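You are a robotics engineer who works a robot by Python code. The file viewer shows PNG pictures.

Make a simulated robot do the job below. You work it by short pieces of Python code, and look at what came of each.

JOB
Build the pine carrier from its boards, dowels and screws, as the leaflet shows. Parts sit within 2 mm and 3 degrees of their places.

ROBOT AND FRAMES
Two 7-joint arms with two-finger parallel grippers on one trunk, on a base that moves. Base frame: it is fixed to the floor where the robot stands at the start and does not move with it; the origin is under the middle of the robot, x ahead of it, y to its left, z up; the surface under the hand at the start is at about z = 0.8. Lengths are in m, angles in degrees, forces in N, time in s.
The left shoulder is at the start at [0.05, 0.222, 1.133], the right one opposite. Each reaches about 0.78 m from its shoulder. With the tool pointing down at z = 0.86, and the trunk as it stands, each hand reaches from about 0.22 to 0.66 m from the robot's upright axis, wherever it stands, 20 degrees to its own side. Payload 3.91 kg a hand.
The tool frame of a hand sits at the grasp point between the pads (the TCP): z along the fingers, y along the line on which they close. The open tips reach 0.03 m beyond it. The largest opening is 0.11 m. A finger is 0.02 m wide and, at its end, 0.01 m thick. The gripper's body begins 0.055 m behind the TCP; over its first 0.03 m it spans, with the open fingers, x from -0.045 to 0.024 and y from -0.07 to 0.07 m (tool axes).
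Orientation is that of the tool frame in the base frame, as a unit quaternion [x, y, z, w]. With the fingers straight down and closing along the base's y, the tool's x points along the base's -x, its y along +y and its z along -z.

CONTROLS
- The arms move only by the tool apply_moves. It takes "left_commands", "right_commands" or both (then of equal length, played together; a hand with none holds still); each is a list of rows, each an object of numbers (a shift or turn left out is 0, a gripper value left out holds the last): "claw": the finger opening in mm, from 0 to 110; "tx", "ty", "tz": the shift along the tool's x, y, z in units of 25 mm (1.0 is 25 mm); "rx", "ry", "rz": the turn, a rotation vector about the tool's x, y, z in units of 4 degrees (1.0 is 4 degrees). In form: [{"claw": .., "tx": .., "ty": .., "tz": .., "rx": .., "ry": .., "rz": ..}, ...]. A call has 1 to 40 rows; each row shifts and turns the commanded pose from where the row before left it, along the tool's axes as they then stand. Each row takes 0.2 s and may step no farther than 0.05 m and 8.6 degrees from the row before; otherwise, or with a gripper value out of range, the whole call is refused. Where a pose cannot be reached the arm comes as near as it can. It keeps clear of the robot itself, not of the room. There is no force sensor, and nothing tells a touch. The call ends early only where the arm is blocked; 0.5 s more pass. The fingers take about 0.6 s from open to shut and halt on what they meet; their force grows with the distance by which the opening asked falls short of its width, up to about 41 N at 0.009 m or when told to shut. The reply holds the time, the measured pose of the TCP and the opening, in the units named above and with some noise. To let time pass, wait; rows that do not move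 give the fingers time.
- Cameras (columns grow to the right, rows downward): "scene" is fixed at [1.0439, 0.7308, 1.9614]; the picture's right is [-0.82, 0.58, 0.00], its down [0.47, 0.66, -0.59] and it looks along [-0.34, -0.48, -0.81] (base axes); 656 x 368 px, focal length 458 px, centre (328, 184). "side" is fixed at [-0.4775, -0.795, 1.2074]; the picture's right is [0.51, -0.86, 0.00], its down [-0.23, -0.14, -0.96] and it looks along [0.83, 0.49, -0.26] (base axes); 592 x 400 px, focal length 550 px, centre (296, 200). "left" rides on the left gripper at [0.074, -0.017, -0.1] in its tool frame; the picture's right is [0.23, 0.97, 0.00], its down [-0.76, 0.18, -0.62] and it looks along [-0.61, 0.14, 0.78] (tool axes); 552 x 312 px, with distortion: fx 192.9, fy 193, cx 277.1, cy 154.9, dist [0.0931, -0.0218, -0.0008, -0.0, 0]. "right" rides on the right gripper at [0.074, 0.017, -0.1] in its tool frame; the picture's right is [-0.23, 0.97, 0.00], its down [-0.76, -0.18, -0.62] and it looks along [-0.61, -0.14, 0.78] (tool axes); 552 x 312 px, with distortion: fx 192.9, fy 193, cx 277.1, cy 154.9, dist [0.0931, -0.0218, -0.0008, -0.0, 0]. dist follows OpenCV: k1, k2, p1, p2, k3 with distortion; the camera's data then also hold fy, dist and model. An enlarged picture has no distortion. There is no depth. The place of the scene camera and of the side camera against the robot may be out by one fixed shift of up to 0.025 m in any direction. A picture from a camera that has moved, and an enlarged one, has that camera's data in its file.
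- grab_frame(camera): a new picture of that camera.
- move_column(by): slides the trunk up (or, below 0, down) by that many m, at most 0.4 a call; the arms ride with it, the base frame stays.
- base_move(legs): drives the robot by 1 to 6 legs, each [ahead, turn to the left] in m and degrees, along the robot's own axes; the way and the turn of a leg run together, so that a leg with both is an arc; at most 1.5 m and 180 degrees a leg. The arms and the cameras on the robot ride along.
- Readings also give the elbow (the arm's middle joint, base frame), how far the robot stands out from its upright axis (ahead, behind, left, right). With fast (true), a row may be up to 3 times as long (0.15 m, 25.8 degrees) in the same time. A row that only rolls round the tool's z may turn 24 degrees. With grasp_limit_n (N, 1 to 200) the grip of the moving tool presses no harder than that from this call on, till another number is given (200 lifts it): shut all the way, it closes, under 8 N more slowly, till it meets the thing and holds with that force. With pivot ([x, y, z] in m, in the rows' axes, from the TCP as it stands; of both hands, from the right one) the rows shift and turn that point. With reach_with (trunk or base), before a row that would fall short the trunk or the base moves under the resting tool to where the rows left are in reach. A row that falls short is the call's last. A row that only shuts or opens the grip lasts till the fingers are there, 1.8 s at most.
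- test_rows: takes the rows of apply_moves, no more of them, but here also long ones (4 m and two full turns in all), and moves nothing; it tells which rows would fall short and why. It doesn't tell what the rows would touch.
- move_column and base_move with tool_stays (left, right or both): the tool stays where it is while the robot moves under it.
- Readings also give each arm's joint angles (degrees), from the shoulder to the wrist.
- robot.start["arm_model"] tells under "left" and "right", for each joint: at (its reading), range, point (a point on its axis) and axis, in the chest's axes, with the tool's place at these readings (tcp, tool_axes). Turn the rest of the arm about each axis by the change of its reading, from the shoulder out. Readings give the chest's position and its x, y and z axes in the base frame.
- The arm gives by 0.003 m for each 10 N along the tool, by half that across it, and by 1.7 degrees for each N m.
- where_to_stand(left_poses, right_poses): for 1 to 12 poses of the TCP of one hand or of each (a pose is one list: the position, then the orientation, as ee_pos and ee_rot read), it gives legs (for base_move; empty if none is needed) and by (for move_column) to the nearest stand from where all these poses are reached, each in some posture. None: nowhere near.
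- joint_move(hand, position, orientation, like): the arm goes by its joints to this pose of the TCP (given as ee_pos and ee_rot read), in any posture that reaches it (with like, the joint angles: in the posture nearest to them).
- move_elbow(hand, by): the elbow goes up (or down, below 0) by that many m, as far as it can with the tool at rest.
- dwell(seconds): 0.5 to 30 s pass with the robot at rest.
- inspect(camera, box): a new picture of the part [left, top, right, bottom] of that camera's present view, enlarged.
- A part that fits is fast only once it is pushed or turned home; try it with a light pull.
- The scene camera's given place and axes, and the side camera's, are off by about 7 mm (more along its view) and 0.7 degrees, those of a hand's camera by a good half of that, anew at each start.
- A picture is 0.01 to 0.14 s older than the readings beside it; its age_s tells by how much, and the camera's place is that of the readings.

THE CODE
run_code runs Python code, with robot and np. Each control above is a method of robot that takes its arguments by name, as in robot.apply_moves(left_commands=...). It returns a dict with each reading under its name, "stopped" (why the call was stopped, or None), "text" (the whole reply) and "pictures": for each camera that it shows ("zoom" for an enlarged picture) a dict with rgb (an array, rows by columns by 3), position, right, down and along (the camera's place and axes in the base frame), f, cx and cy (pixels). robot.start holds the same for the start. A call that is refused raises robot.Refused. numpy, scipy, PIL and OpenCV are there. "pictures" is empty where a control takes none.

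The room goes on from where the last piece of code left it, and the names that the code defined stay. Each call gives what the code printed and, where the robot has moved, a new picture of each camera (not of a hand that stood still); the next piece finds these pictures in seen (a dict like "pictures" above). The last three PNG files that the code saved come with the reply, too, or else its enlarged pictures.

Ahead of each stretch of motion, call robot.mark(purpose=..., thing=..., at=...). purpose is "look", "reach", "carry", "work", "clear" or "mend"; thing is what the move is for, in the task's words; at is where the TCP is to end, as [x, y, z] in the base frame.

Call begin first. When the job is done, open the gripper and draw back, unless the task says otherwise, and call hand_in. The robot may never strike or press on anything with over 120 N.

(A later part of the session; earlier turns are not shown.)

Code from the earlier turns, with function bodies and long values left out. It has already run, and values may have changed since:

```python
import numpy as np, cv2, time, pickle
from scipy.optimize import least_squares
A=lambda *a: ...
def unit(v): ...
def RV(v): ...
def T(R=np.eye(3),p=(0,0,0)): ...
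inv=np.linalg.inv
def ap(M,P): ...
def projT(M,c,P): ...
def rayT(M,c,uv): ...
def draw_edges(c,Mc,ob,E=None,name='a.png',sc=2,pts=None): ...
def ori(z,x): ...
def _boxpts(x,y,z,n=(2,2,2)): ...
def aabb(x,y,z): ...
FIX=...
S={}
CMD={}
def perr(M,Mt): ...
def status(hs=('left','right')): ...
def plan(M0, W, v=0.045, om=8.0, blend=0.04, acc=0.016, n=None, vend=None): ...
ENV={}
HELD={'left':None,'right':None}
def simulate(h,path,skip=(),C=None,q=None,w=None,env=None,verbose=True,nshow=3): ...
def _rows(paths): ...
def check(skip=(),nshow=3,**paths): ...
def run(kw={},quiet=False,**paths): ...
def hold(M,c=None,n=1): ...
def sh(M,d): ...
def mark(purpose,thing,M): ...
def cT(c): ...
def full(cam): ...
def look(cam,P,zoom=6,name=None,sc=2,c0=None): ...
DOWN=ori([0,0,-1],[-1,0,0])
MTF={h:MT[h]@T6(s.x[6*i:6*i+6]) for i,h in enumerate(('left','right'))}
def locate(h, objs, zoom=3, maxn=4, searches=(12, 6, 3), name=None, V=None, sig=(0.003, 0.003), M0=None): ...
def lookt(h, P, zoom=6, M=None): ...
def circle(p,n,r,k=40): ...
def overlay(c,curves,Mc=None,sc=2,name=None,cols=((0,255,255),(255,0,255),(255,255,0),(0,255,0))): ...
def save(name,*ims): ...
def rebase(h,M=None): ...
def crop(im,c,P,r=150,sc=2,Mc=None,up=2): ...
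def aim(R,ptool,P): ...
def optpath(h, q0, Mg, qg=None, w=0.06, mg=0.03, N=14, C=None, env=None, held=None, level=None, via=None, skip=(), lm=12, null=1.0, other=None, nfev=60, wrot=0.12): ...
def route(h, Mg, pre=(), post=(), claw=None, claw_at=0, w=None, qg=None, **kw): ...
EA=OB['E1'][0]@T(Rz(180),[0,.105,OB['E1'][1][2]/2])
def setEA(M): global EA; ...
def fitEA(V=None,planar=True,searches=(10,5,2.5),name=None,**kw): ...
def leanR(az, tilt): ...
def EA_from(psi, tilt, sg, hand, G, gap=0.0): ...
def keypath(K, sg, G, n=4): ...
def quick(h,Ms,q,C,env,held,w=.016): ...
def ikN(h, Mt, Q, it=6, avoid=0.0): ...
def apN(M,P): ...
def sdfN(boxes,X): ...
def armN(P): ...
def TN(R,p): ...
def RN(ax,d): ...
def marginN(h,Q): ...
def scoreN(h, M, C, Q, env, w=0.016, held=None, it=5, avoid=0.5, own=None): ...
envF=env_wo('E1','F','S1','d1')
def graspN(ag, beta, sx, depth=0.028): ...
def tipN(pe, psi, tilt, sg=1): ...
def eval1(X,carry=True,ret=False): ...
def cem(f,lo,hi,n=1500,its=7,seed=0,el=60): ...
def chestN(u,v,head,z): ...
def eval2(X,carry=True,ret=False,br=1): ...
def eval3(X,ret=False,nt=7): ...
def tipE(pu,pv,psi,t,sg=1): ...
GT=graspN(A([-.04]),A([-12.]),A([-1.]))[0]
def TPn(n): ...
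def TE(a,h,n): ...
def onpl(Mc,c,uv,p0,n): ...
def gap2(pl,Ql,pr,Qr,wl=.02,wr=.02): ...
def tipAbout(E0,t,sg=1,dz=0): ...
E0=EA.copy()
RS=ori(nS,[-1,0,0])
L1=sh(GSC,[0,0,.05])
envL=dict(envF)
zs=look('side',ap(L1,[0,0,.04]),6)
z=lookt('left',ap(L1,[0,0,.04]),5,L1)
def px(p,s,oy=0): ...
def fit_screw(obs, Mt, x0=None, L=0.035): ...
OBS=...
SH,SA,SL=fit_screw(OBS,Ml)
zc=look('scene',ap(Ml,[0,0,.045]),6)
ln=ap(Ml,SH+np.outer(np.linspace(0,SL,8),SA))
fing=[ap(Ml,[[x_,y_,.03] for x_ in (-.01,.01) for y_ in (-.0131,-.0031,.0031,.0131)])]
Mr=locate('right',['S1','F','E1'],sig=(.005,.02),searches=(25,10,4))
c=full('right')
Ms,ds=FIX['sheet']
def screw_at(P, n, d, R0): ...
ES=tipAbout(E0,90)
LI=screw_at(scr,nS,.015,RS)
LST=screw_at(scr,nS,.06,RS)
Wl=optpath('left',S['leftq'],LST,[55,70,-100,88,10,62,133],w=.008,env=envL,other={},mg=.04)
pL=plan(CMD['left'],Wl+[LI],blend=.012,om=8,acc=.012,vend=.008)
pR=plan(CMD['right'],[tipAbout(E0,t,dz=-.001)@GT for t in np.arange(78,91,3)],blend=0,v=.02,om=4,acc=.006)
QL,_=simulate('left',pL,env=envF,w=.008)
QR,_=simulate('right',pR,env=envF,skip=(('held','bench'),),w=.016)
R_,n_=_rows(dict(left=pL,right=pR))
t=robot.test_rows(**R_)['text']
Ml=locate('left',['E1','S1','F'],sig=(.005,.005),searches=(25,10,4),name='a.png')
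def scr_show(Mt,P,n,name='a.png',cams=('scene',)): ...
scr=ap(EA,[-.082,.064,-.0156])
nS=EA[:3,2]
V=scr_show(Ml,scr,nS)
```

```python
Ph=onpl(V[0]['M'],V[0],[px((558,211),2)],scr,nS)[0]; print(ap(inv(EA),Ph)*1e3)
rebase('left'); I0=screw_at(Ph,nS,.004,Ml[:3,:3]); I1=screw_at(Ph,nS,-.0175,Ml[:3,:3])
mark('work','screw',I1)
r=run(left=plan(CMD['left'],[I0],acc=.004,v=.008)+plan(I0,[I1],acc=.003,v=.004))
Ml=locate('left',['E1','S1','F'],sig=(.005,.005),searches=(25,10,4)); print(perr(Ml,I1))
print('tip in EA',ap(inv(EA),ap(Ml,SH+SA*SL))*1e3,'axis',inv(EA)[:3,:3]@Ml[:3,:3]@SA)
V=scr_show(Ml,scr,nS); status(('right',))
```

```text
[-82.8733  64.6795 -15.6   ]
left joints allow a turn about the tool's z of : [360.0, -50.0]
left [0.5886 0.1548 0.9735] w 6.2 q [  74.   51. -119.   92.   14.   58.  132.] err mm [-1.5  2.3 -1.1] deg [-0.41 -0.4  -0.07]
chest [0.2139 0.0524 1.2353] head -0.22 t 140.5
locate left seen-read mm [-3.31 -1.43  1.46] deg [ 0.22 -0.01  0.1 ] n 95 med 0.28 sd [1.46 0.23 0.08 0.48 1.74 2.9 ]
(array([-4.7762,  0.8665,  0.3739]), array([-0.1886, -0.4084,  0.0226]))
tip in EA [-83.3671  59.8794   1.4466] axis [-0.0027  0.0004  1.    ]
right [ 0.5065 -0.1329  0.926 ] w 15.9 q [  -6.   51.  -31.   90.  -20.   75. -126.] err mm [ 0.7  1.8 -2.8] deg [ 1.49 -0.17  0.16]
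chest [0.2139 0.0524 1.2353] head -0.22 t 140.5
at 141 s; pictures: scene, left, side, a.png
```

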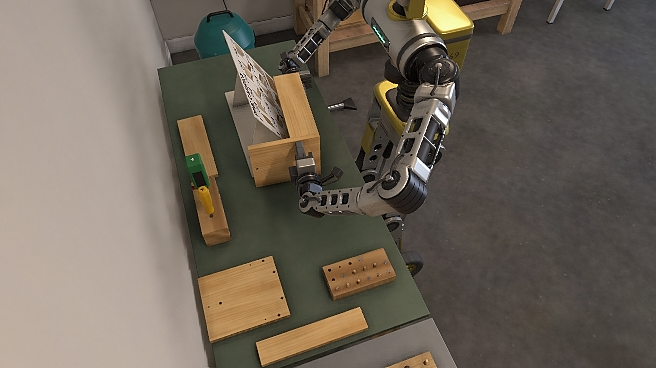

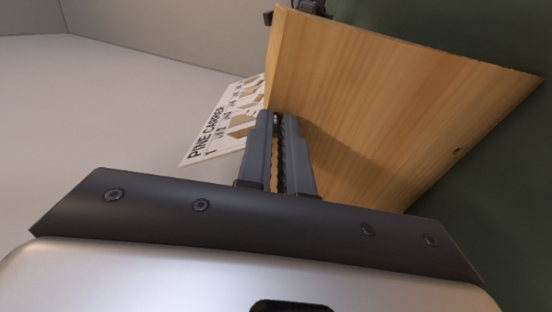

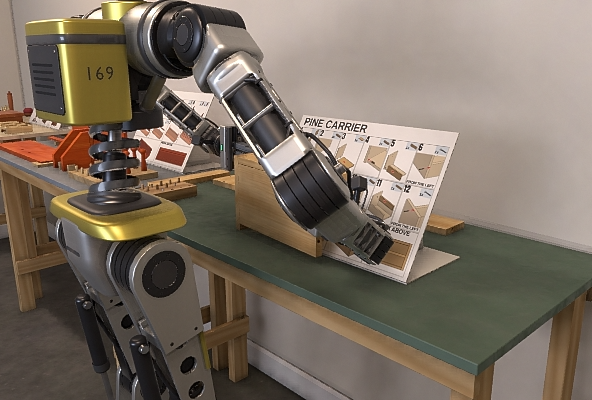

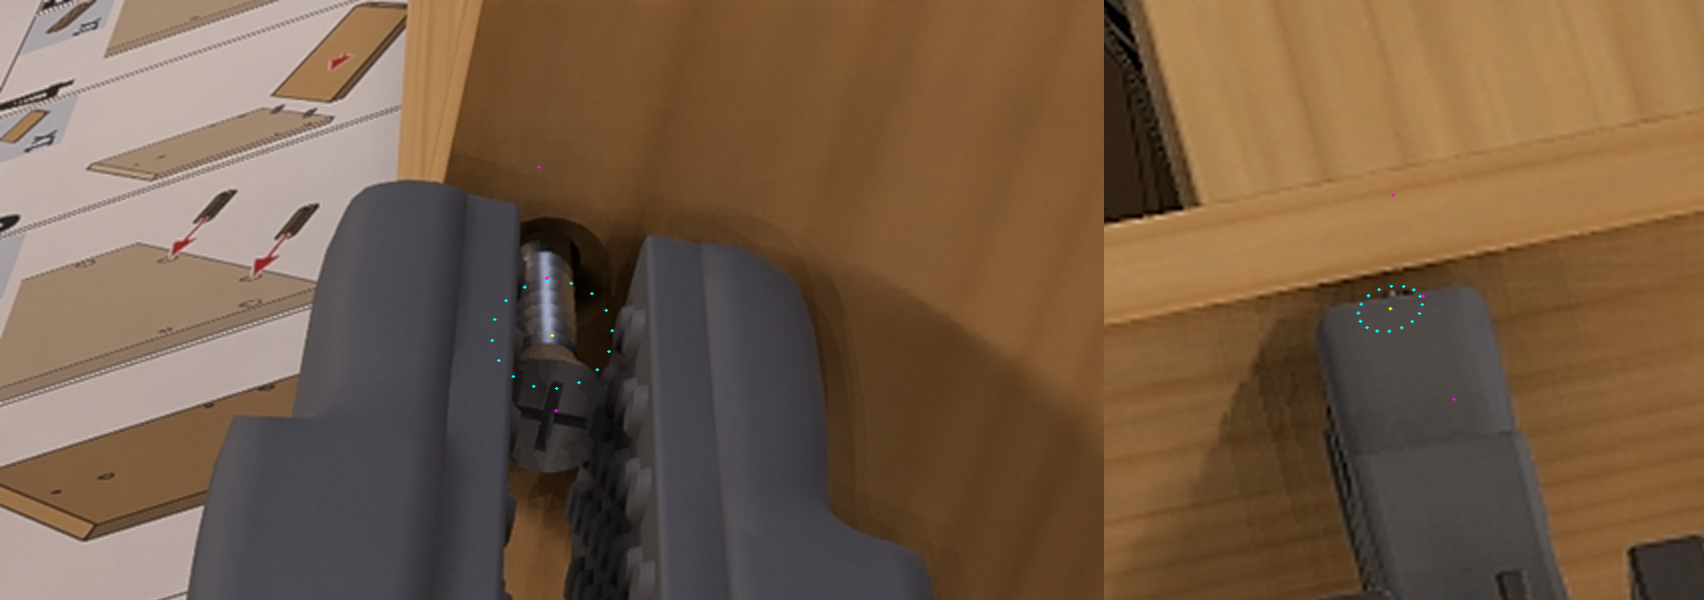

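```python
HELD['left']=None
DRV=T(p=[.88,.124,.972]); DRD=A(.044,.040,.108)
zc=look('scene',[.88,.124,.95],6); zs=look('side',[.88,.124,.95],6)
save('a.png',draw_edges(zc,cT(zc),{'d':(DRV,DRD)},None,None,2))
GAM=28
GD_=T(leanR(180,GAM),[.875,.124,.981]); PD=GD_@T(p=[0,0,-.085])
ENV['scr']=(T(ori(nS,[1,0,0]),scr-nS*.009),A(.008,.008,.018))
L0=CMD['left']; L1=L0@T(p=[0,0,-.035])
WL=route('left',PD,pre=[L1],claw=62,claw_at=2,qg=[92,20,-105,70,75,-60,55],w=.062)
pL=hold(L0,16)+plan(L0,WL,blend=.012,acc=.012); Q,_=simulate('left',pL[1:],w=.016,nshow=5); print([np.degrees(q).round() for q in Q[::3]]); print([m[:3,3].round(2) for m,_ in pL[::3]])
check(left=pL)
simulate('left',plan(PD,[GD_]),q=Q[-1],w=.062,nshow=6);
```

```text
optpath left costs [0.037] len 0.45 q end [ 84.  17. -83.  69.  60. -76.  54.]
left 22 rows; ik err 0.0 mm; limit margin (27, 3, 1); q end [ 83.  17. -81.  69.  59. -77.  54.] clear [(4, 'tip', 'scr', 0), (13, 'tip', 'driver', 21), (21, 'tip', 'E1', 0), (27, 'tip', 'yellow', 11), (28, 'finger', 'yellow', 13)]
[array([  75.,   52., -120.,   91.,   14.,   59.,  133.]), array([  75.,   56., -116.,   92.,   16.,   50.,  125.]), array([  71.,   56., -104.,   96.,   24.,   27.,  107.]), array([ 61.,  51., -82.,  98.,  28.,  -3.,  89.]), array([ 60.,  38., -68.,  93.,  17., -35.,  88.]), array([ 73.,  23., -77.,  73.,  26., -46.,  76.]), array([ 83.,  21., -79.,  76.,  52., -70.,  60.]), array([ 83.,  17., -81.,  69.,  59., -77.,  54.])]
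[array([0.59, 0.15, 0.97]), array([0.61, 0.18, 0.98]), array([0.68, 0.18, 1.  ]), array([0.75, 0.17, 1.02]), array([0.82, 0.16, 1.05]), array([0.91, 0.15, 1.06]), array([0.88, 0.14, 1.08]), array([0.84, 0.12, 1.06])]
left 23 rows; ik err 0.0 mm; limit margin (27, 3, 2); q end [ 83.  17. -81.  69.  59. -77.  54.] clear [(3, 'tip', 'scr', 0), (9, 'tip', 'E1', 0), (13, 'tip', 'driver', 22)]
arm gap (0.233, 'tip', 'tip', 0)
test_rows: every row is in reach 
left 4 rows; ik err 0.0 mm; limit margin (31, 2, 3); q end [ 77.   8. -83.  49.  57. -65.  46.] clear [(7, 'body', 'driver', 3), (11, 'tip', 'driver', 0), (18, 'finger', 'yellow', 2), (32, 'tip', 'yellow', 0), (33, 'cam', 'sheet', 1), (46, 'cam', 'E1', 3)]
at 141 s; pictures: scene, side, a.png
```

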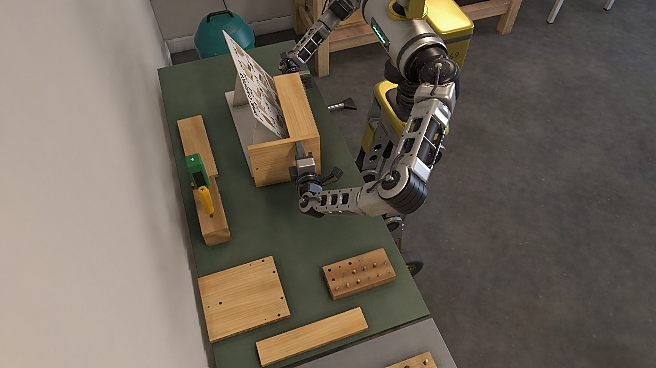

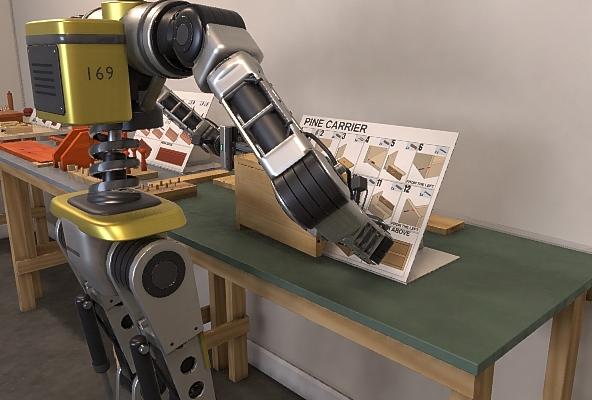

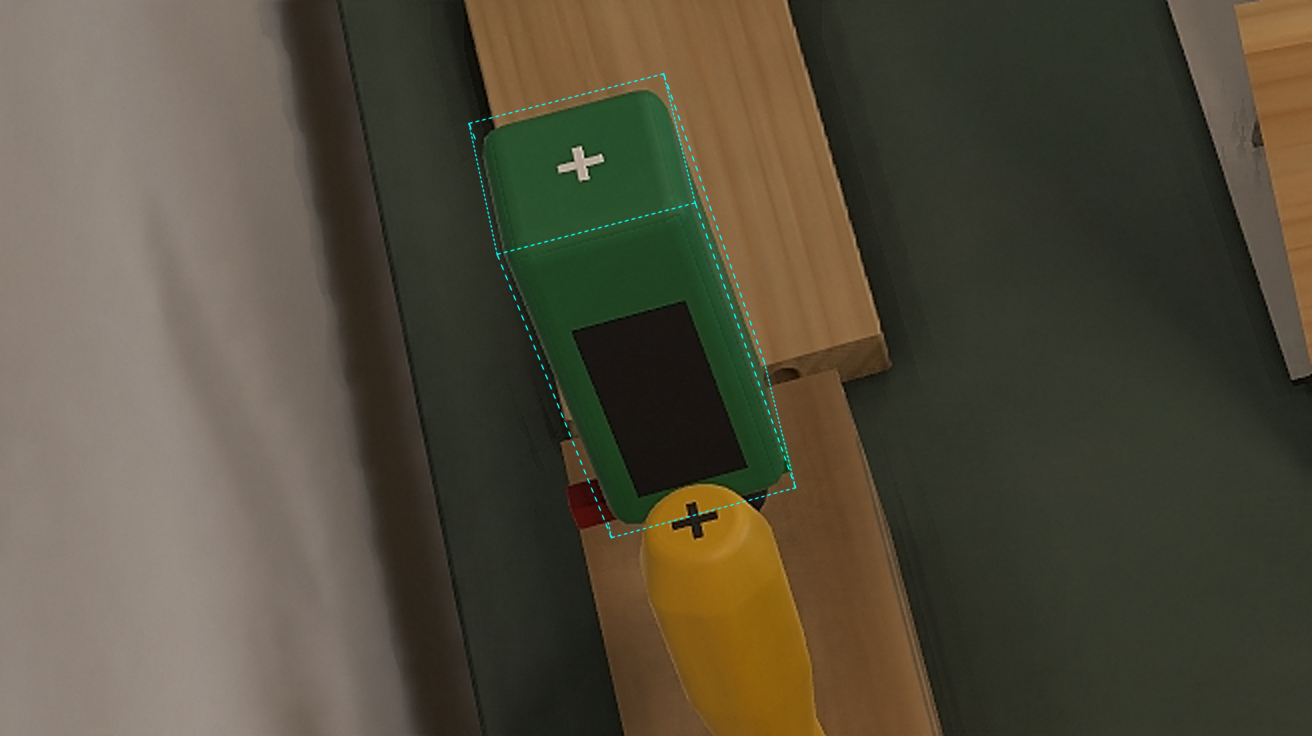

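```python
for kw in (dict(null=.3),dict(null=.6,via={.5:(.76,.19,1.03),.75:(.81,.16,1.065)}),dict(null=1.,via={.55:(.76,.2,1.03),.8:(.82,.15,1.07)})):
    WL=route('left',PD,pre=[L1],claw=62,claw_at=2,qg=[75,17,-70,69,50,-80,55],w=.062,**kw)
    pL=hold(L0,16)+plan(L0,WL,blend=.012,acc=.012); Q,_=simulate('left',pL[1:],w=.016,nshow=5); print([np.degrees(q).round() for q in Q[::3]]); print([m[:3,3].round(2) for m,_ in pL[::3]])
save('a.png',np.zeros((10,10,3),np.uint8))
```

```text
optpath left costs [0.035] len 0.35 q end [ 80.  16. -75.  69.  55. -80.  52.]
left 24 rows; ik err 0.0 mm; limit margin (27, 3, 1); q end [ 83.  16. -80.  69.  58. -78.  54.] clear [(4, 'tip', 'scr', 0), (13, 'tip', 'driver', 23), (20, 'tip', 'E1', 0), (24, 'tip', 'yellow', 11), (29, 'cam', 'sheet', 17)]
[array([  75.,   52., -120.,   92.,   14.,   59.,  133.]), array([  77.,   53., -116.,   89.,   15.,   51.,  128.]), array([  76.,   50., -107.,   87.,   19.,   31.,  115.]), array([ 75.,  49., -97.,  91.,  19.,   6., 103.]), array([ 67.,  43., -82.,  97.,   8., -28., 100.]), array([ 66.,  29., -79.,  92.,  -4., -57., 100.]), array([ 77.,  27., -81.,  90.,  30., -66.,  78.]), array([ 82.,  20., -80.,  77.,  53., -76.,  60.])]
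[array([0.59, 0.15, 0.97]), array([0.62, 0.18, 0.98]), array([0.71, 0.17, 0.99]), array([0.78, 0.17, 1.02]), array([0.82, 0.16, 1.05]), array([0.84, 0.15, 1.07]), array([0.85, 0.14, 1.08]), array([0.83, 0.12, 1.08]), array([0.84, 0.12, 1.06])]
optpath left costs [0.02] len 0.28 q end [ 100.   15. -109.   69.   80.  -62.   60.]
left 19 rows; ik err 0.0 mm; limit margin (27, 3, 1); q end [ 103.   14. -115.   69.   85.  -58.   60.] clear [(4, 'tip', 'scr', 0), (13, 'tip', 'driver', 18), (20, 'tip', 'E1', 0), (36, 'tip', 'S1', 0), (40, 'tip', 'yellow', 13)]
[array([  75.,   52., -120.,   92.,   14.,   59.,  133.]), array([  75.,   58., -116.,   95.,   17.,   48.,  127.]), array([  71.,   61., -105.,  103.,   28.,   22.,  111.]), array([ 73.,  57., -95., 106.,  32.,  -9., 104.]), array([  95.,   42., -109.,   99.,   51.,  -33.,   94.]), array([ 104.,   23., -115.,   82.,   77.,  -48.,   73.]), array([ 103.,   14., -115.,   69.,   85.,  -58.,   60.])]
[array([0.59, 0.15, 0.97]), array([0.61, 0.19, 0.98]), array([0.66, 0.19, 0.99]), array([0.73, 0.19, 1.02]), array([0.78, 0.17, 1.05]), array([0.82, 0.14, 1.06]), array([0.83, 0.12, 1.06])]
optpath left costs [0.02] len 0.29 q end [  98.   16. -107.   69.   78.  -63.   60.]
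left 19 rows; ik err 0.0 mm; limit margin (27, 3, 1); q end [ 101.   15. -111.   69.   82.  -61.   60.] clear [(4, 'tip', 'scr', 0), (13, 'tip', 'driver', 18), (20, 'tip', 'E1', 0), (36, 'tip', 'S1', 0), (41, 'tip', 'yellow', 13)]
[array([  75.,   52., -120.,   92.,   14.,   59.,  133.]), array([  75.,   58., -117.,   95.,   17.,   48.,  126.]), array([  70.,   62., -105.,  104.,   28.,   23.,  110.]), array([ 69.,  60., -93., 109.,  33., -10., 101.]), array([  91.,   45., -105.,  101.,   51.,  -34.,   92.]), array([ 101.,   24., -110.,   82.,   75.,  -52.,   71.]), array([ 101.,   15., -111.,   69.,   82.,  -61.,   60.])]
[array([0.59, 0.15, 0.97]), array([0.61, 0.19, 0.98]), array([0.66, 0.19, 0.99]), array([0.71, 0.19, 1.01]), array([0.77, 0.19, 1.04]), array([0.82, 0.14, 1.06]), array([0.83, 0.12, 1.06])]
at 141 s; pictures: a.png
```

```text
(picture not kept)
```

```python
check(left=pL)
mark('reach','driver',PD)
r=run(left=pL)
Ml=locate('left',['E1','S1','S2','E2'],sig=(.004,.004),searches=(25,10,4)); print(perr(Ml,PD))
z=lookt('left',[.875,.124,.96],2.2,Ml); save('a.png',draw_edges(z,z['M'],{'d':(DRV,DRD),'h':FIX['holder']},None,None,2))
zc=look('scene',scr,6); zs=look('side',scr,6); cv=[scr-np.outer([0,.0176],nS)]
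save('b.png',np.hstack([crop(overlay(c,cv,sc=4),c,scr,300,4,up=1) for c in (zc,zs)]))
```

```text
left 20 rows; ik err 0.0 mm; limit margin (27, 3, 2); q end [ 101.   15. -111.   69.   82.  -61.   60.] clear [(3, 'tip', 'scr', 0), (9, 'tip', 'E1', 0), (13, 'tip', 'driver', 19)]
arm gap (0.233, 'tip', 'tip', 0)
test_rows: every row is in reach 
left joints allow a turn about the tool's z of : [230.0, -110.0]
left [0.8323 0.1261 1.0566] w 62.2 q [  97.   16. -104.   70.   76.  -65.   60.] err mm [-2.8  2.1  0.5] deg [ 0.12 -0.14  0.2 ]
chest [0.214  0.0522 1.2353] head -0.22 t 145.2
locate left seen-read mm [ 2.44 -1.65 -1.98] deg [ 0.15 -0.01  0.01] n 98 med 0.12 sd [1.53 0.35 1.38 2.2  2.58 1.95]
(array([-0.3302,  0.4861, -1.4257]), array([ 0.272 , -0.1527,  0.2093]))
at 145 s; pictures: scene, left, side, a.png, b.png
```

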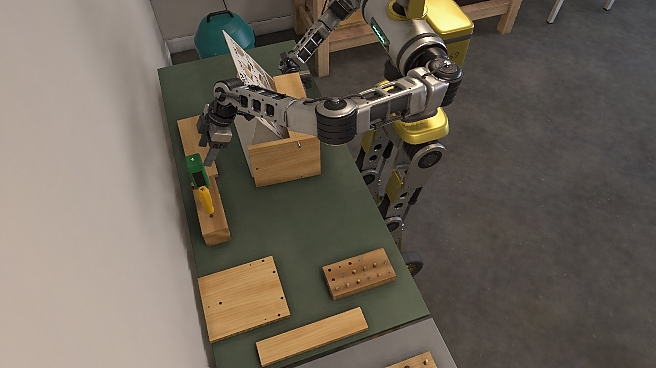

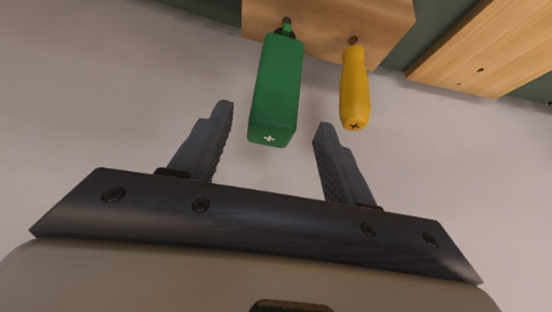

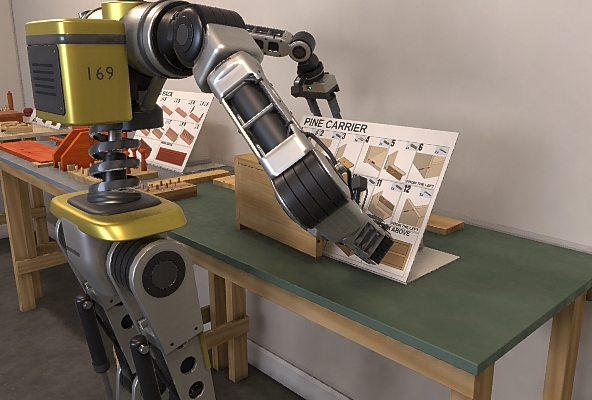

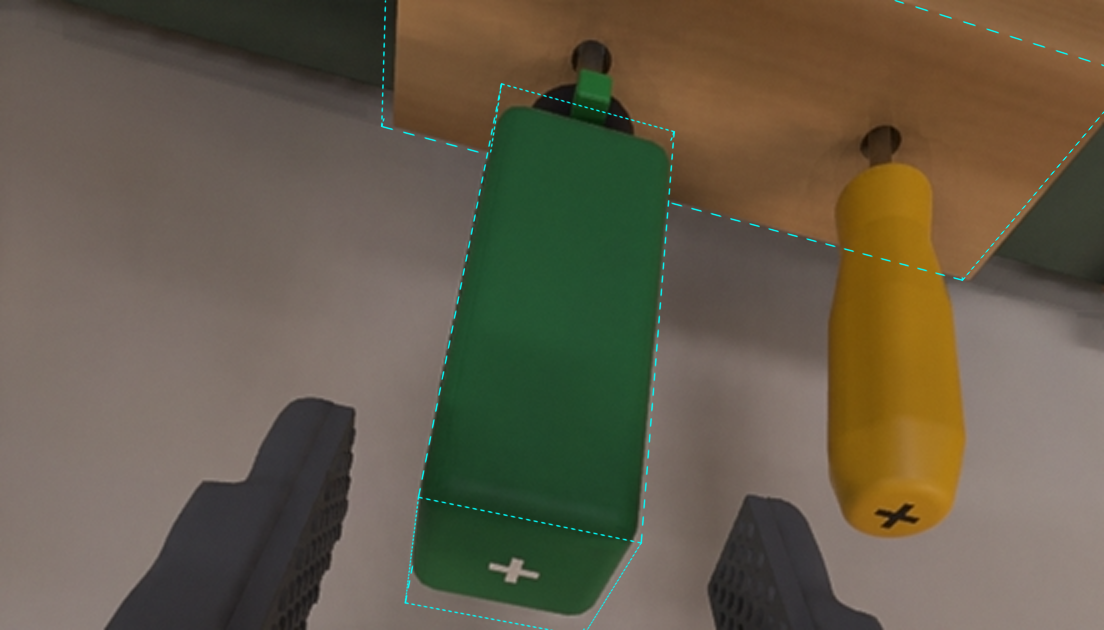

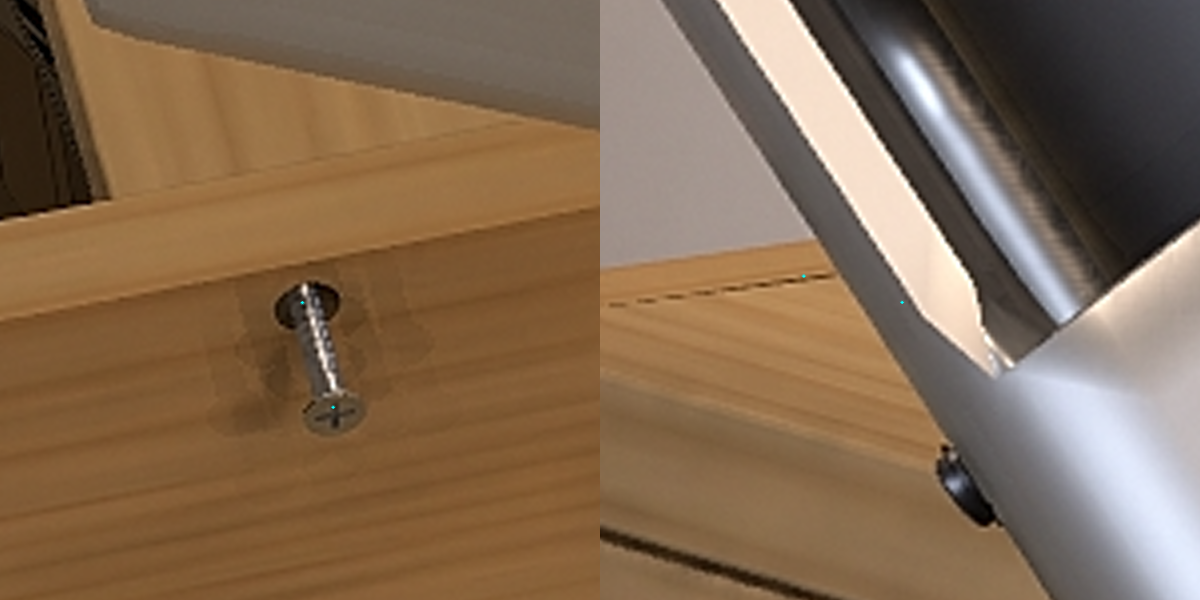

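```python
def triang(obs):
    H=np.zeros((3,3)); b=np.zeros(3); L=[]
    for c,uv in obs:
        Mc=c['M'] if 'M' in c else cT(c); d=rayT(Mc,c,uv)[0]; Pm=np.eye(3)-np.outer(d,d); H+=Pm; b+=Pm@Mc[:3,3]; L.append((Pm,Mc[:3,3]))
    p=np.linalg.solve(H,b); return p,[round(float(np.linalg.norm(Pm@(p-o))*1e3),2) for Pm,o in L]
zc=look('scene',[.88,.124,.95],6)
print(triang([(z,px((514,570),2)),(zc,px((581,163),2))]), onpl(cT(zc),zc,[px((581,163),2)],[0,0,1.026],[0,0,1]))
HH=onpl(z['M'],z,[px((591,59),2),px((571,57),2),px((611,61),2)],[0,0,.869],[0,0,1]); print(HH[0],np.linalg.norm(HH[1]-HH[2]))
print(onpl(z['M'],z,[px((514,570),2)],[0,0,1.026],[0,0,1]))
save('a.png',zc['rgb'])
```

```text
(array([0.8799, 0.124 , 1.0252]), [0.5, 0.5]) [[0.88   0.1242 1.026 ]]
[0.879  0.1252 0.869 ] 0.010784808046002412
[[0.8775 0.1242 1.026 ]]
at 145 s; pictures: a.png
```

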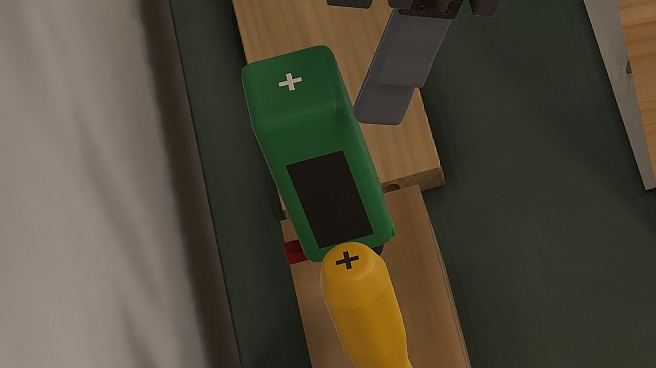

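```python
rebase('left'); GD_=T(leanR(180,GAM),[.875,.1242,.981]); DU=sh(GD_,[0,0,.075])
mark('reach','driver',GD_)
run(left=plan(CMD['left'],[GD_],acc=.012,vend=.008)+hold(GD_,0)); GDread=S['left'].copy()
zc0=look('scene',[.88,.124,.95],6)
mark('carry','driver',DU)
r=run(left=plan(GD_,[DU],acc=.008,v=.025))
zc=look('scene',[.88,.124,.93],6); z=lookt('left',[.88,.124,.91],4,DU)
save('a.png',np.hstack([zc0['rgb'],zc['rgb']])); save('b.png',cv2.resize(z['rgb'],None,fx=2,fy=2))
```

```text
left joints allow a turn about the tool's z of : [220.0, -120.0]
left [0.873  0.1264 0.9813] w 41.9 q [  87.    9. -105.   51.   76.  -56.   51.] err mm [-2.   2.2  0.3] deg [-0.13 -0.32 -0.12]
chest [0.2132 0.0519 1.2333] head -0.22 t 147.6
left joints allow a turn about the tool's z of : [220.0, -120.0]
left [0.8724 0.1254 1.0576] w 41.9 q [  96.   10. -104.   54.   81.  -63.   49.] err mm [-2.6  1.2  1.6] deg [-0.42 -0.1  -0.05]
chest [0.2133 0.0514 1.2323] head -0.22 t 149.2
at 149 s; pictures: scene, left, side, a.png, b.png
```

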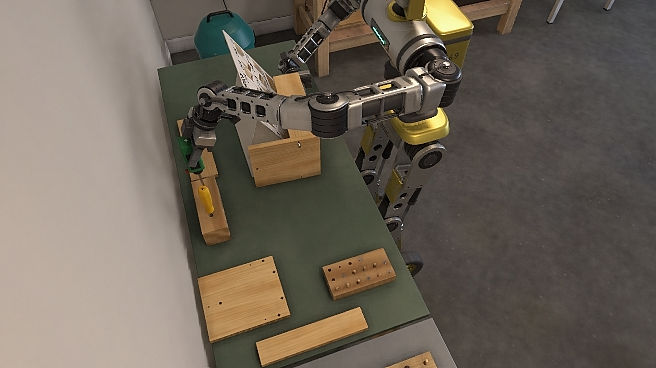

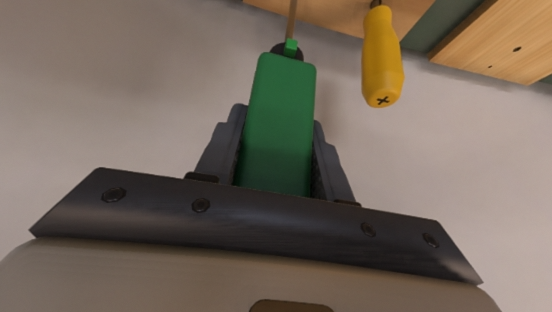

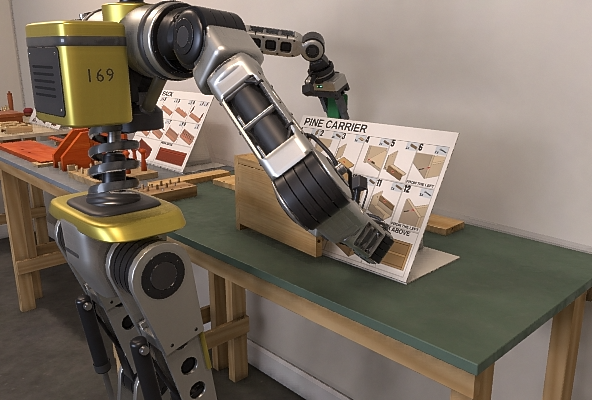

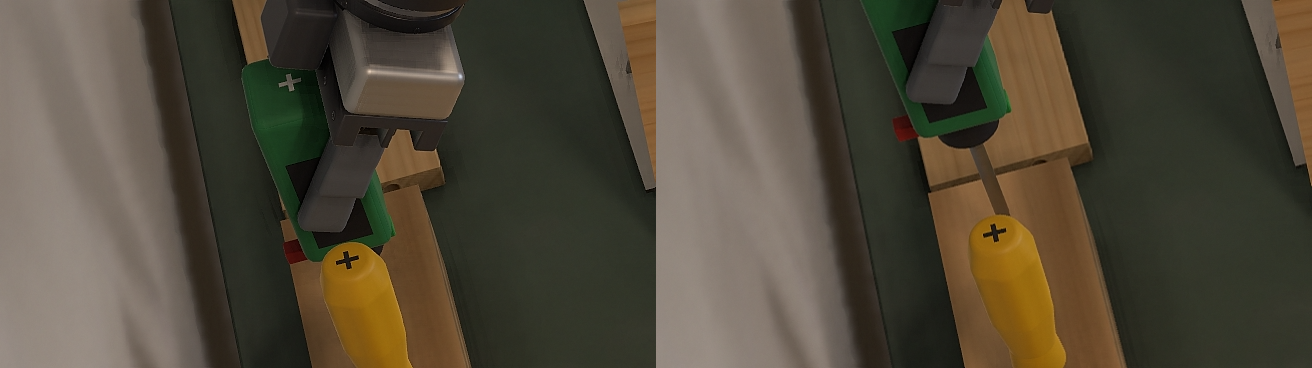

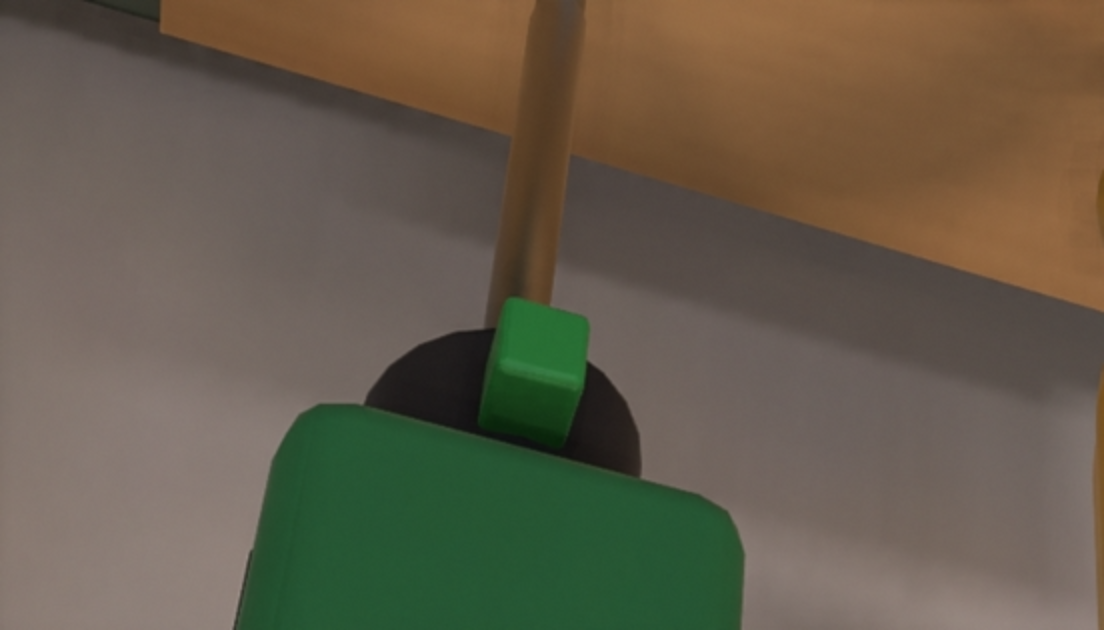

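```python
def on_axis(c,uv,p0,ax):
    Mc=c['M'] if 'M' in c else cT(c); d=rayT(Mc,c,uv)[0]; o=Mc[:3,3]; t=np.linalg.lstsq(np.c_[d,-A(ax)],A(p0)-o,rcond=None)[0]; P=A(p0)+A(ax)*t[1]
    return P,np.linalg.norm(o+d*t[0]-P)*1e3
for uv in ((557,10),(540,145),(520,300)): print(on_axis(z,px(uv,2),[.8798,.1245,1.],[0,0,1]))
for uv in ((1001-656,213),(978-656,149)): print(on_axis(zc,A(uv),[.8798,.1245,1.],[0,0,1]))
z2=lookt('left',[.88,.124,.88],6,DU); save('a.png',cv2.resize(z2['rgb'],None,fx=2,fy=2))
```

```text
(array([0.8798, 0.1245, 0.9   ]), np.float64(0.39929596595217076))
(array([0.8798, 0.1245, 0.9251]), np.float64(0.2652845526750881))
(array([0.8798, 0.1245, 0.9508]), np.float64(0.1785516206890634))
(array([0.8798, 0.1245, 0.9071]), np.float64(2.1371465736550896))
(array([0.8798, 0.1245, 0.9573]), np.float64(2.5007942225248105))
at 149 s; pictures: a.png
```

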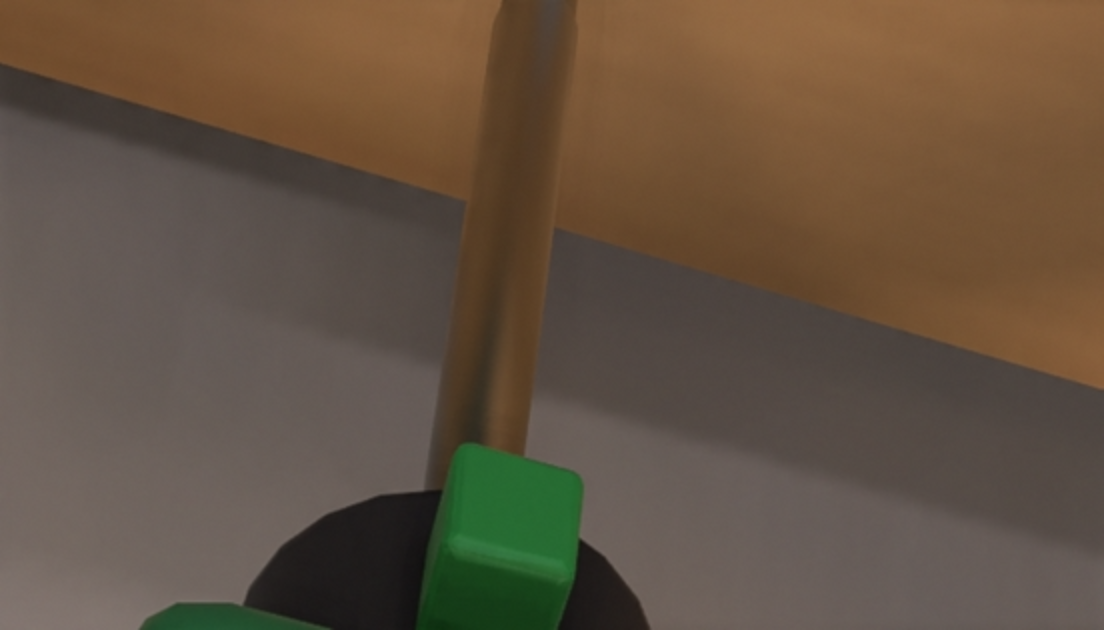

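```python
DF=inv(DU)@T(DOWN,[.8798,.1245,.889]); print(DF)
def drv_pts(DF): return ap(DF,np.vstack([[[0,0,-s] for s in np.linspace(0,.09,7)],_boxpts((-.021,.021),(-.021,.021),(-.212,-.10),(2,2,4)),[[.03,0,-.095],[-.033,0,-.095]]]))
HELD['left']=drv_pts(DF); DRVBOX=ENV.pop('driver'); FIXD=FIX['driver']; FIX['driver']=aabb((.88,.881),(.124,.125),(.8,.801))
def drv_at(P,n,d,xd=(-1,0,0)): return T(ori(n,xd),P-A(n)*d)@inv(DF)
DI=drv_at(Ph,nS,.0185+.012); DST=drv_at(Ph,nS,.065)
HELD['right']=None
for kw in (dict(null=1.),dict(null=.6,via={.5:(.72,.25,1.05)})):
    WL=route('left',DST,post=[DI],qg=[60,75,-105,100,28,52,118],w=.042,mg=.035,**kw)
    pL=plan(DU,WL,blend=.012,acc=.010,vend=.008); Q,_=simulate('left',pL,nshow=5); print([np.degrees(q).round() for q in Q[::3]]); print([ap(m,DF[:3,3]).round(2) for m,_ in pL[::3]])
save('a.png',np.zeros((10,10,3),np.uint8))
```

```text
[[ 0.8829  0.      0.4695  0.0742]
 [-0.      1.      0.      0.0003]
 [-0.4695 -0.      0.8829  0.1497]
 [ 0.      0.      0.      1.    ]]
optpath left costs [0.123] len 0.66 q end [  71.   77. -121.   90.   26.   64.  123.]
left 31 rows; ik err 0.0 mm; limit margin (33, 2, 0); q end [  63.   77. -111.   96.   25.   57.  122.] clear [(-4, 'held', 'yellow', 20), (12, 'held', 'scr', 30), (22, 'held', 'holder', 0), (30, 'held', 'wall', 11), (30, 'held', 'E1', 30)]
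[array([  95.,   10., -103.,   54.,   81.,  -62.,   47.]), array([ 94.,  19., -99.,  61.,  84., -51.,  34.]), array([ 86.,  24., -88.,  55., 100., -42.,   9.]), array([ 84.,  29., -78.,  44., 116., -53.,   2.]), array([ 87.,  38., -87.,  56., 107., -44.,  33.]), array([  92.,   40., -106.,   68.,   78.,  -38.,   84.]), array([  78.,   53., -102.,   76.,   67.,   -5.,   91.]), array([ 55.,  66., -84.,  93.,  54.,   7.,  95.]), array([  59.,   72., -101.,  101.,   45.,   26.,  106.]), array([  63.,   76., -110.,   91.,   26.,   58.,  123.]), array([  63.,   77., -111.,   96.,   25.,   57.,  122.])]
[array([0.88, 0.12, 0.89]), array([0.9 , 0.11, 0.91]), array([0.93, 0.08, 0.93]), array([0.92, 0.12, 0.97]), array([0.94, 0.19, 0.96]), array([0.95, 0.25, 0.9 ]), array([0.94, 0.23, 0.89]), array([0.84, 0.19, 0.9 ]), array([0.72, 0.14, 0.91]), array([0.61, 0.17, 0.96]), array([0.59, 0.14, 0.97])]
optpath left costs [0.084] len 0.56 q end [  60.   78. -107.   90.   22.   63.  126.]
left 27 rows; ik err 0.0 mm; limit margin (28, 4, 11); q end [  56.   77. -103.   96.   23.   57.  123.] clear [(12, 'held', 'scr', 26), (19, 'held', 'yellow', 15), (23, 'held', 'holder', 0), (30, 'held', 'E1', 26), (34, 'held', 'wall', 6)]
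[array([  95.,   11., -103.,   54.,   81.,  -62.,   48.]), array([ 94.,  21., -99.,  62.,  81., -47.,  41.]), array([  97.,   31., -100.,   71.,   74.,  -44.,   53.]), array([  98.,   45., -108.,   98.,   33.,  -53.,   95.]), array([  90.,   61., -111.,  112.,    9.,  -43.,  109.]), array([  84.,   68., -108.,  102.,    9.,   -5.,  114.]), array([ 71.,  71., -98.,  96.,  14.,  22., 116.]), array([ 62.,  73., -99.,  92.,  22.,  47., 120.]), array([  57.,   78., -103.,   92.,   22.,   61.,  126.])]
[array([0.88, 0.12, 0.89]), array([0.93, 0.11, 0.92]), array([0.95, 0.16, 0.96]), array([0.93, 0.26, 0.95]), array([0.87, 0.26, 0.91]), array([0.84, 0.22, 0.91]), array([0.77, 0.16, 0.94]), array([0.68, 0.15, 0.97]), array([0.59, 0.17, 0.97])]
at 149 s; pictures: a.png
```

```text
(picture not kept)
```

```python
P1=sh(DU,[-.085,.035,.012])
for kw in (dict(null=1.),dict(null=.6,via={.5:(.66,.30,1.02)})):
    WL=route('left',DST,pre=[P1],post=[DI],qg=[60,75,-105,100,28,52,118],w=.042,mg=.035,**kw)
    pL=plan(DU,WL,blend=.015,acc=.010,vend=.008); Q,_=simulate('left',pL,nshow=6); print([np.degrees(q).round() for q in Q[::3]]); print([ap(m,DF[:3,3]).round(2) for m,_ in pL[::3]])
save('a.png',np.zeros((10,10,3),np.uint8))
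```

```text
optpath left costs [0.017] len 0.31 q end [  82.   75. -135.   90.   31.   66.  120.]
left 19 rows; ik err 0.0 mm; limit margin (7, 3, 16); q end [  85.   73. -139.   96.   36.   61.  114.] clear [(12, 'held', 'scr', 18), (21, 'held', 'holder', 0), (27, 'held', 'yellow', 2), (30, 'held', 'E1', 18), (46, 'held', 'S1', 18), (62, 'cam', 'sheet', 1)]
[array([  96.,   12., -104.,   57.,   81.,  -63.,   51.]), array([ 101.,   29., -107.,   89.,   75.,  -64.,   67.]), array([  92.,   46., -105.,  100.,   62.,  -39.,   77.]), array([  79.,   59., -103.,  102.,   56.,   -7.,   80.]), array([  86.,   67., -129.,   98.,   50.,   34.,   96.]), array([  86.,   72., -139.,   92.,   36.,   62.,  115.]), array([  85.,   73., -139.,   96.,   36.,   61.,  114.])]
[array([0.87, 0.13, 0.89]), array([0.8 , 0.16, 0.9 ]), array([0.81, 0.12, 0.88]), array([0.8 , 0.11, 0.89]), array([0.73, 0.14, 0.92]), array([0.61, 0.17, 0.96]), array([0.59, 0.14, 0.97])]
optpath left costs [0.02] len 0.30 q end [  82.   75. -135.   90.   31.   66.  120.]
left 20 rows; ik err 0.0 mm; limit margin (6, 3, 17); q end [  86.   72. -141.   96.   36.   61.  114.] clear [(12, 'held', 'scr', 19), (21, 'held', 'holder', 0), (27, 'held', 'yellow', 2), (30, 'held', 'E1', 19), (46, 'held', 'S1', 19), (62, 'cam', 'sheet', 1)]
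[array([  96.,   12., -104.,   57.,   81.,  -63.,   51.]), array([ 102.,   28., -107.,   88.,   75.,  -65.,   66.]), array([  95.,   51., -106.,  108.,   62.,  -42.,   76.]), array([  83.,   70., -105.,  114.,   53.,  -12.,   78.]), array([  90.,   74., -130.,  106.,   47.,   28.,   89.]), array([  87.,   71., -139.,   93.,   38.,   57.,  110.]), array([  87.,   72., -141.,   95.,   36.,   62.,  115.])]
[array([0.87, 0.13, 0.89]), array([0.8 , 0.16, 0.9 ]), array([0.78, 0.14, 0.89]), array([0.75, 0.14, 0.91]), array([0.71, 0.14, 0.93]), array([0.63, 0.16, 0.96]), array([0.59, 0.15, 0.97])]
at 149 s; pictures: a.png
```

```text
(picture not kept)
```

```python
WL=route('left',DST,pre=[P1],post=[DI],qg=[55,75,-100,100,25,52,120],w=.042,mg=.035,lm=32)
pL=plan(DU,WL,blend=.015,acc=.010,vend=.008); Q,L=simulate('left',pL,nshow=6); print([np.degrees(q).round() for q in Q[::3]]); check(left=pL); assert L[0][0]>.01
mark('carry','driver',DI)
r=run(left=pL)
fitEA(planar=False,searches=(8,4,2.5))
Ml=locate('left',['E1','S1'],sig=(.003,.003),searches=(25,10,4),name='b.png'); print(perr(Ml,DI))
def drv_show(Mt,P,n,hd,name='a.png'):
    D=Mt@DF; cv=[circle(P,n,.004,12),ap(D,[[0,0,-s] for s in (0,.011,.03,.05,.07)]),circle(P-n*hd,n,.004,12)]; m=P-n*.04
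    zc=look('scene',m,6); zs=look('side',m,6); save(name,np.hstack([crop(overlay(c,cv,sc=3),c,m,350,3,up=1) for c in (zc,zs)])); return zc,zs
zc,zs=drv_show(Ml,scr,nS,.0185); print('tip in EA',(inv(EA)@Ml@DF)[:3,3]*1e3,(inv(EA)@Ml@DF)[:3,2])
```

```text
optpath left costs [0.02] len 0.32 q end [  66.   77. -115.   90.   25.   64.  124.]
left 20 rows; ik err 0.0 mm; limit margin (30, 3, 17); q end [  67.   76. -117.   96.   27.   58.  120.] clear [(12, 'held', 'scr', 19), (21, 'held', 'holder', 0), (27, 'held', 'yellow', 2), (30, 'held', 'E1', 19), (46, 'held', 'S1', 19), (60, 'body', 'pins', 16)]
[array([  96.,   12., -104.,   57.,   81.,  -63.,   51.]), array([ 102.,   28., -107.,   88.,   75.,  -64.,   68.]), array([  95.,   41., -104.,   98.,   61.,  -46.,   86.]), array([ 79.,  51., -98., 100.,  43., -21., 101.]), array([  73.,   61., -106.,   94.,   43.,   19.,  105.]), array([  67.,   73., -113.,   92.,   34.,   53.,  115.]), array([  68.,   77., -117.,   95.,   27.,   59.,  121.])]
left 20 rows; ik err 0.0 mm; limit margin (30, 3, 17); q end [  67.   76. -117.   96.   27.   58.  120.] clear [(12, 'held', 'scr', 19), (21, 'held', 'holder', 0), (27, 'held', 'yellow', 2)]
arm gap (0.306, 'cam', 'tip', 5)
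test_rows: every row is in reach 
left joints allow a turn about the tool's z of : [300.0, -60.0]
left [0.595  0.3111 0.9732] w 41.9 q [  65.   77. -114.   96.   26.   58.  121.] err mm [-2.   0.5 -1.7] deg [-0.17 -0.07 -0.14]
chest [0.2132 0.0514 1.2318] head -0.22 t 153.4
fit ['E1', 'F', 'S1'] moved mm [ 0.12  0.14 -0.17] deg [ 0.02 -0.05  0.07] n 128 sd [0.1 0.2 0.1 1.  1.6 1. ]
   med px 0.25, share within 1 px 0.94
   End A centre [0.6235 0.0953 0.8899] a [-0.001  0.008 -1.   ] n [-0.084 -0.996 -0.008] psi -80.09
locate left seen-read mm [ 0.17 -0.57  0.49] deg [-0.    0.05  0.03] n 55 med 0.05 sd [0.89 0.47 0.6  2.67 1.92 2.37]
(array([-1.8418, -0.1087, -1.2314]), array([-0.1708, -0.0259, -0.1067]))
tip in EA [-82.2237  62.6633 -45.681 ] [-0.0034 -0.0032  1.    ]
at 153 s; pictures: scene, left, side, b.png, a.png
```

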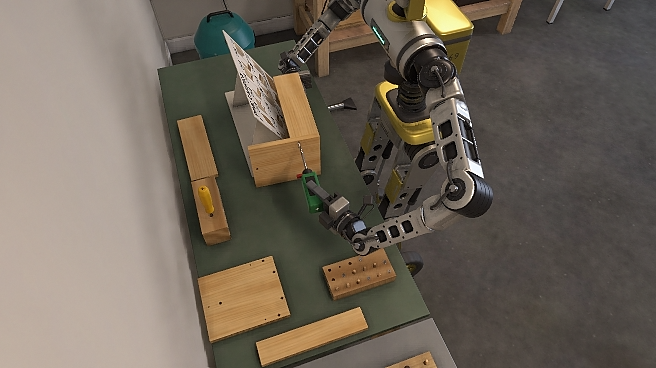

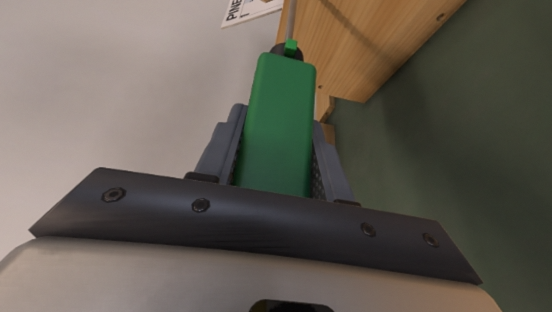

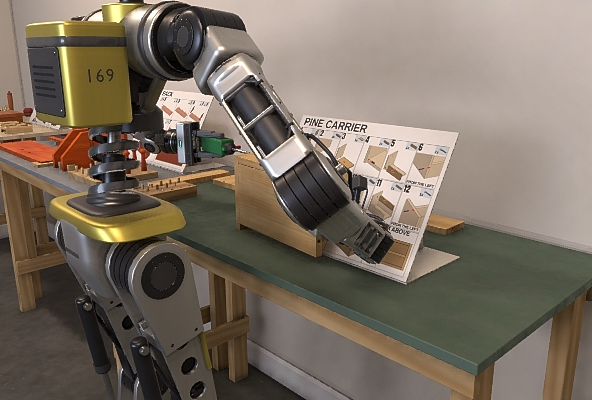

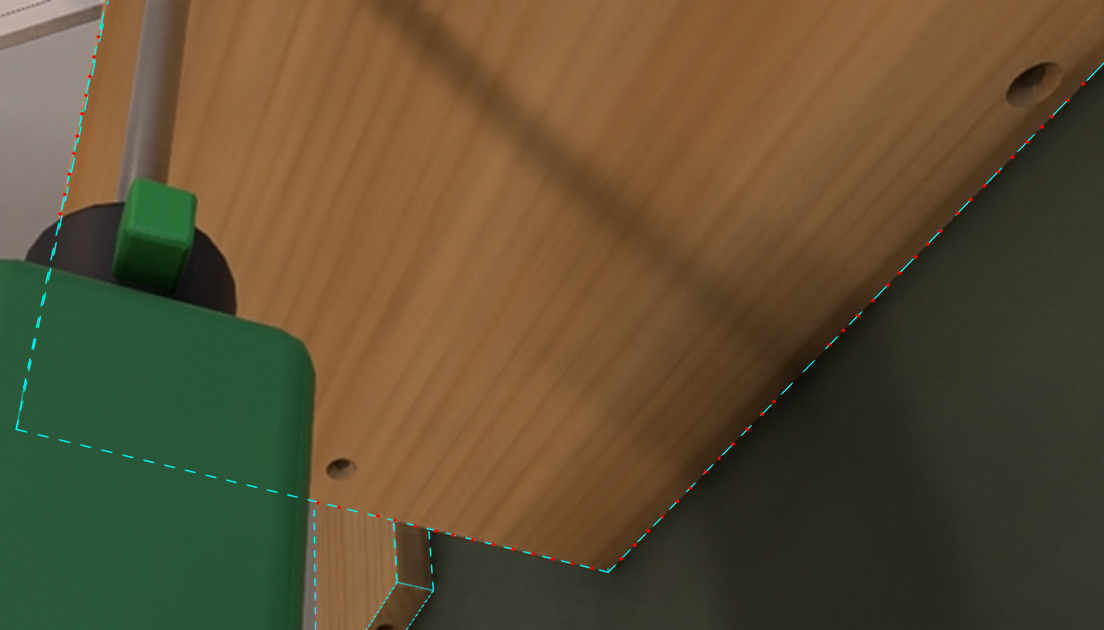

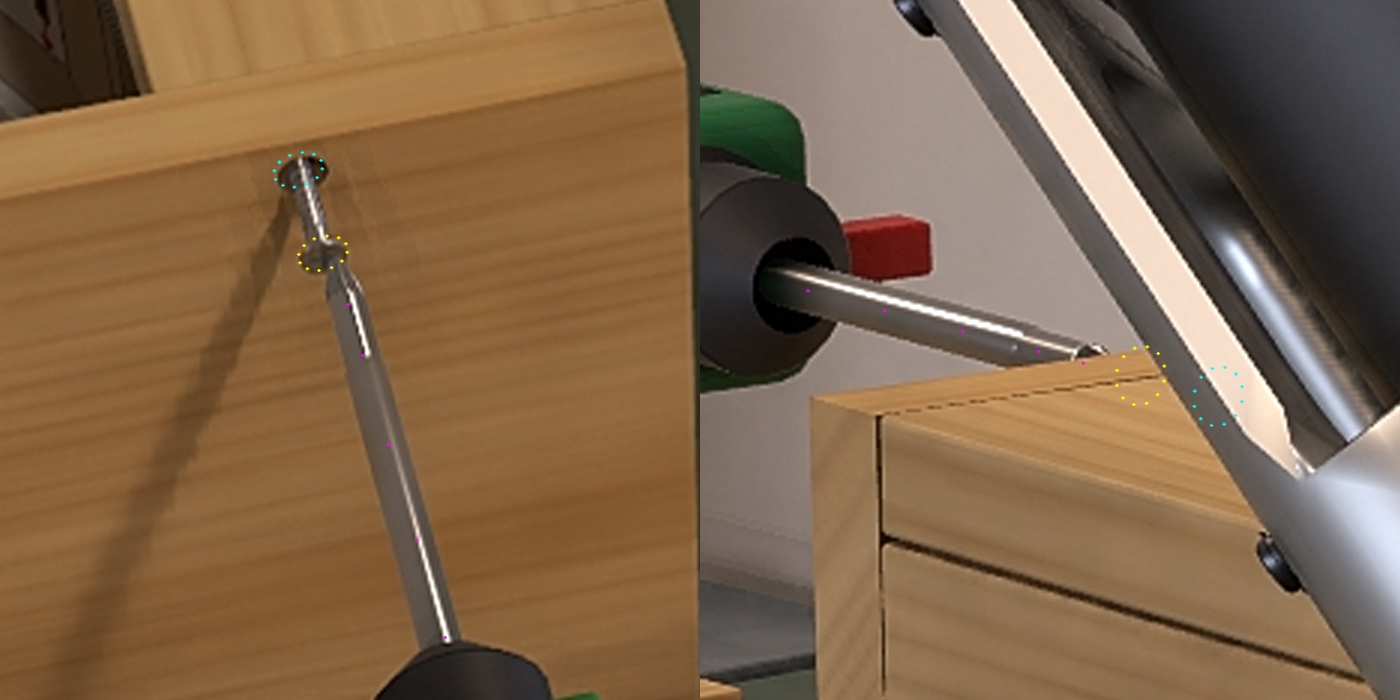

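```python
def big(c,P,r=60,k=6,curves=(),Mc=None):
    Mc=Mc if Mc is not None else (c['M'] if 'M' in c else cT(c)); u0=np.round(projT(Mc,c,P)[0]).astype(int)-r
    im=cv2.warpAffine(c['rgb'],A([[k,0,-k*u0[0]+(k-1)/2],[0,k,-k*u0[1]+(k-1)/2]]),(2*r*k,2*r*k),flags=cv2.INTER_CUBIC); cols=((0,255,255),(255,0,255),(255,255,0),(0,255,0))
    for i,Pc in enumerate(curves):
        for q in (projT(Mc,c,Pc)-u0)*k+(k-1)/2:
            if np.abs(q).max()<4000: cv2.circle(im,(int(q[0]*16),int(q[1]*16)),22,cols[i%4],-1,cv2.LINE_AA,4)
    return im,(lambda p,u0=u0,k=k:(A(p)-(k-1)/2)/k+u0)
D=Ml@DF; edge=ap(EA,[[-.09,h_,-.0156] for h_ in np.linspace(0,.08,17)])
i1,f1=big(zc,scr-nS*.02,55,7); i2,f2=big(zs,scr-nS*.045,110,3.5 if 0 else 4,[edge,ap(D,[[0,0,-s] for s in (0,.011,.03,.05,.07)])])
save('a.png',i1); save('b.png',i2)
```

```text
at 153 s; pictures: a.png, b.png
```

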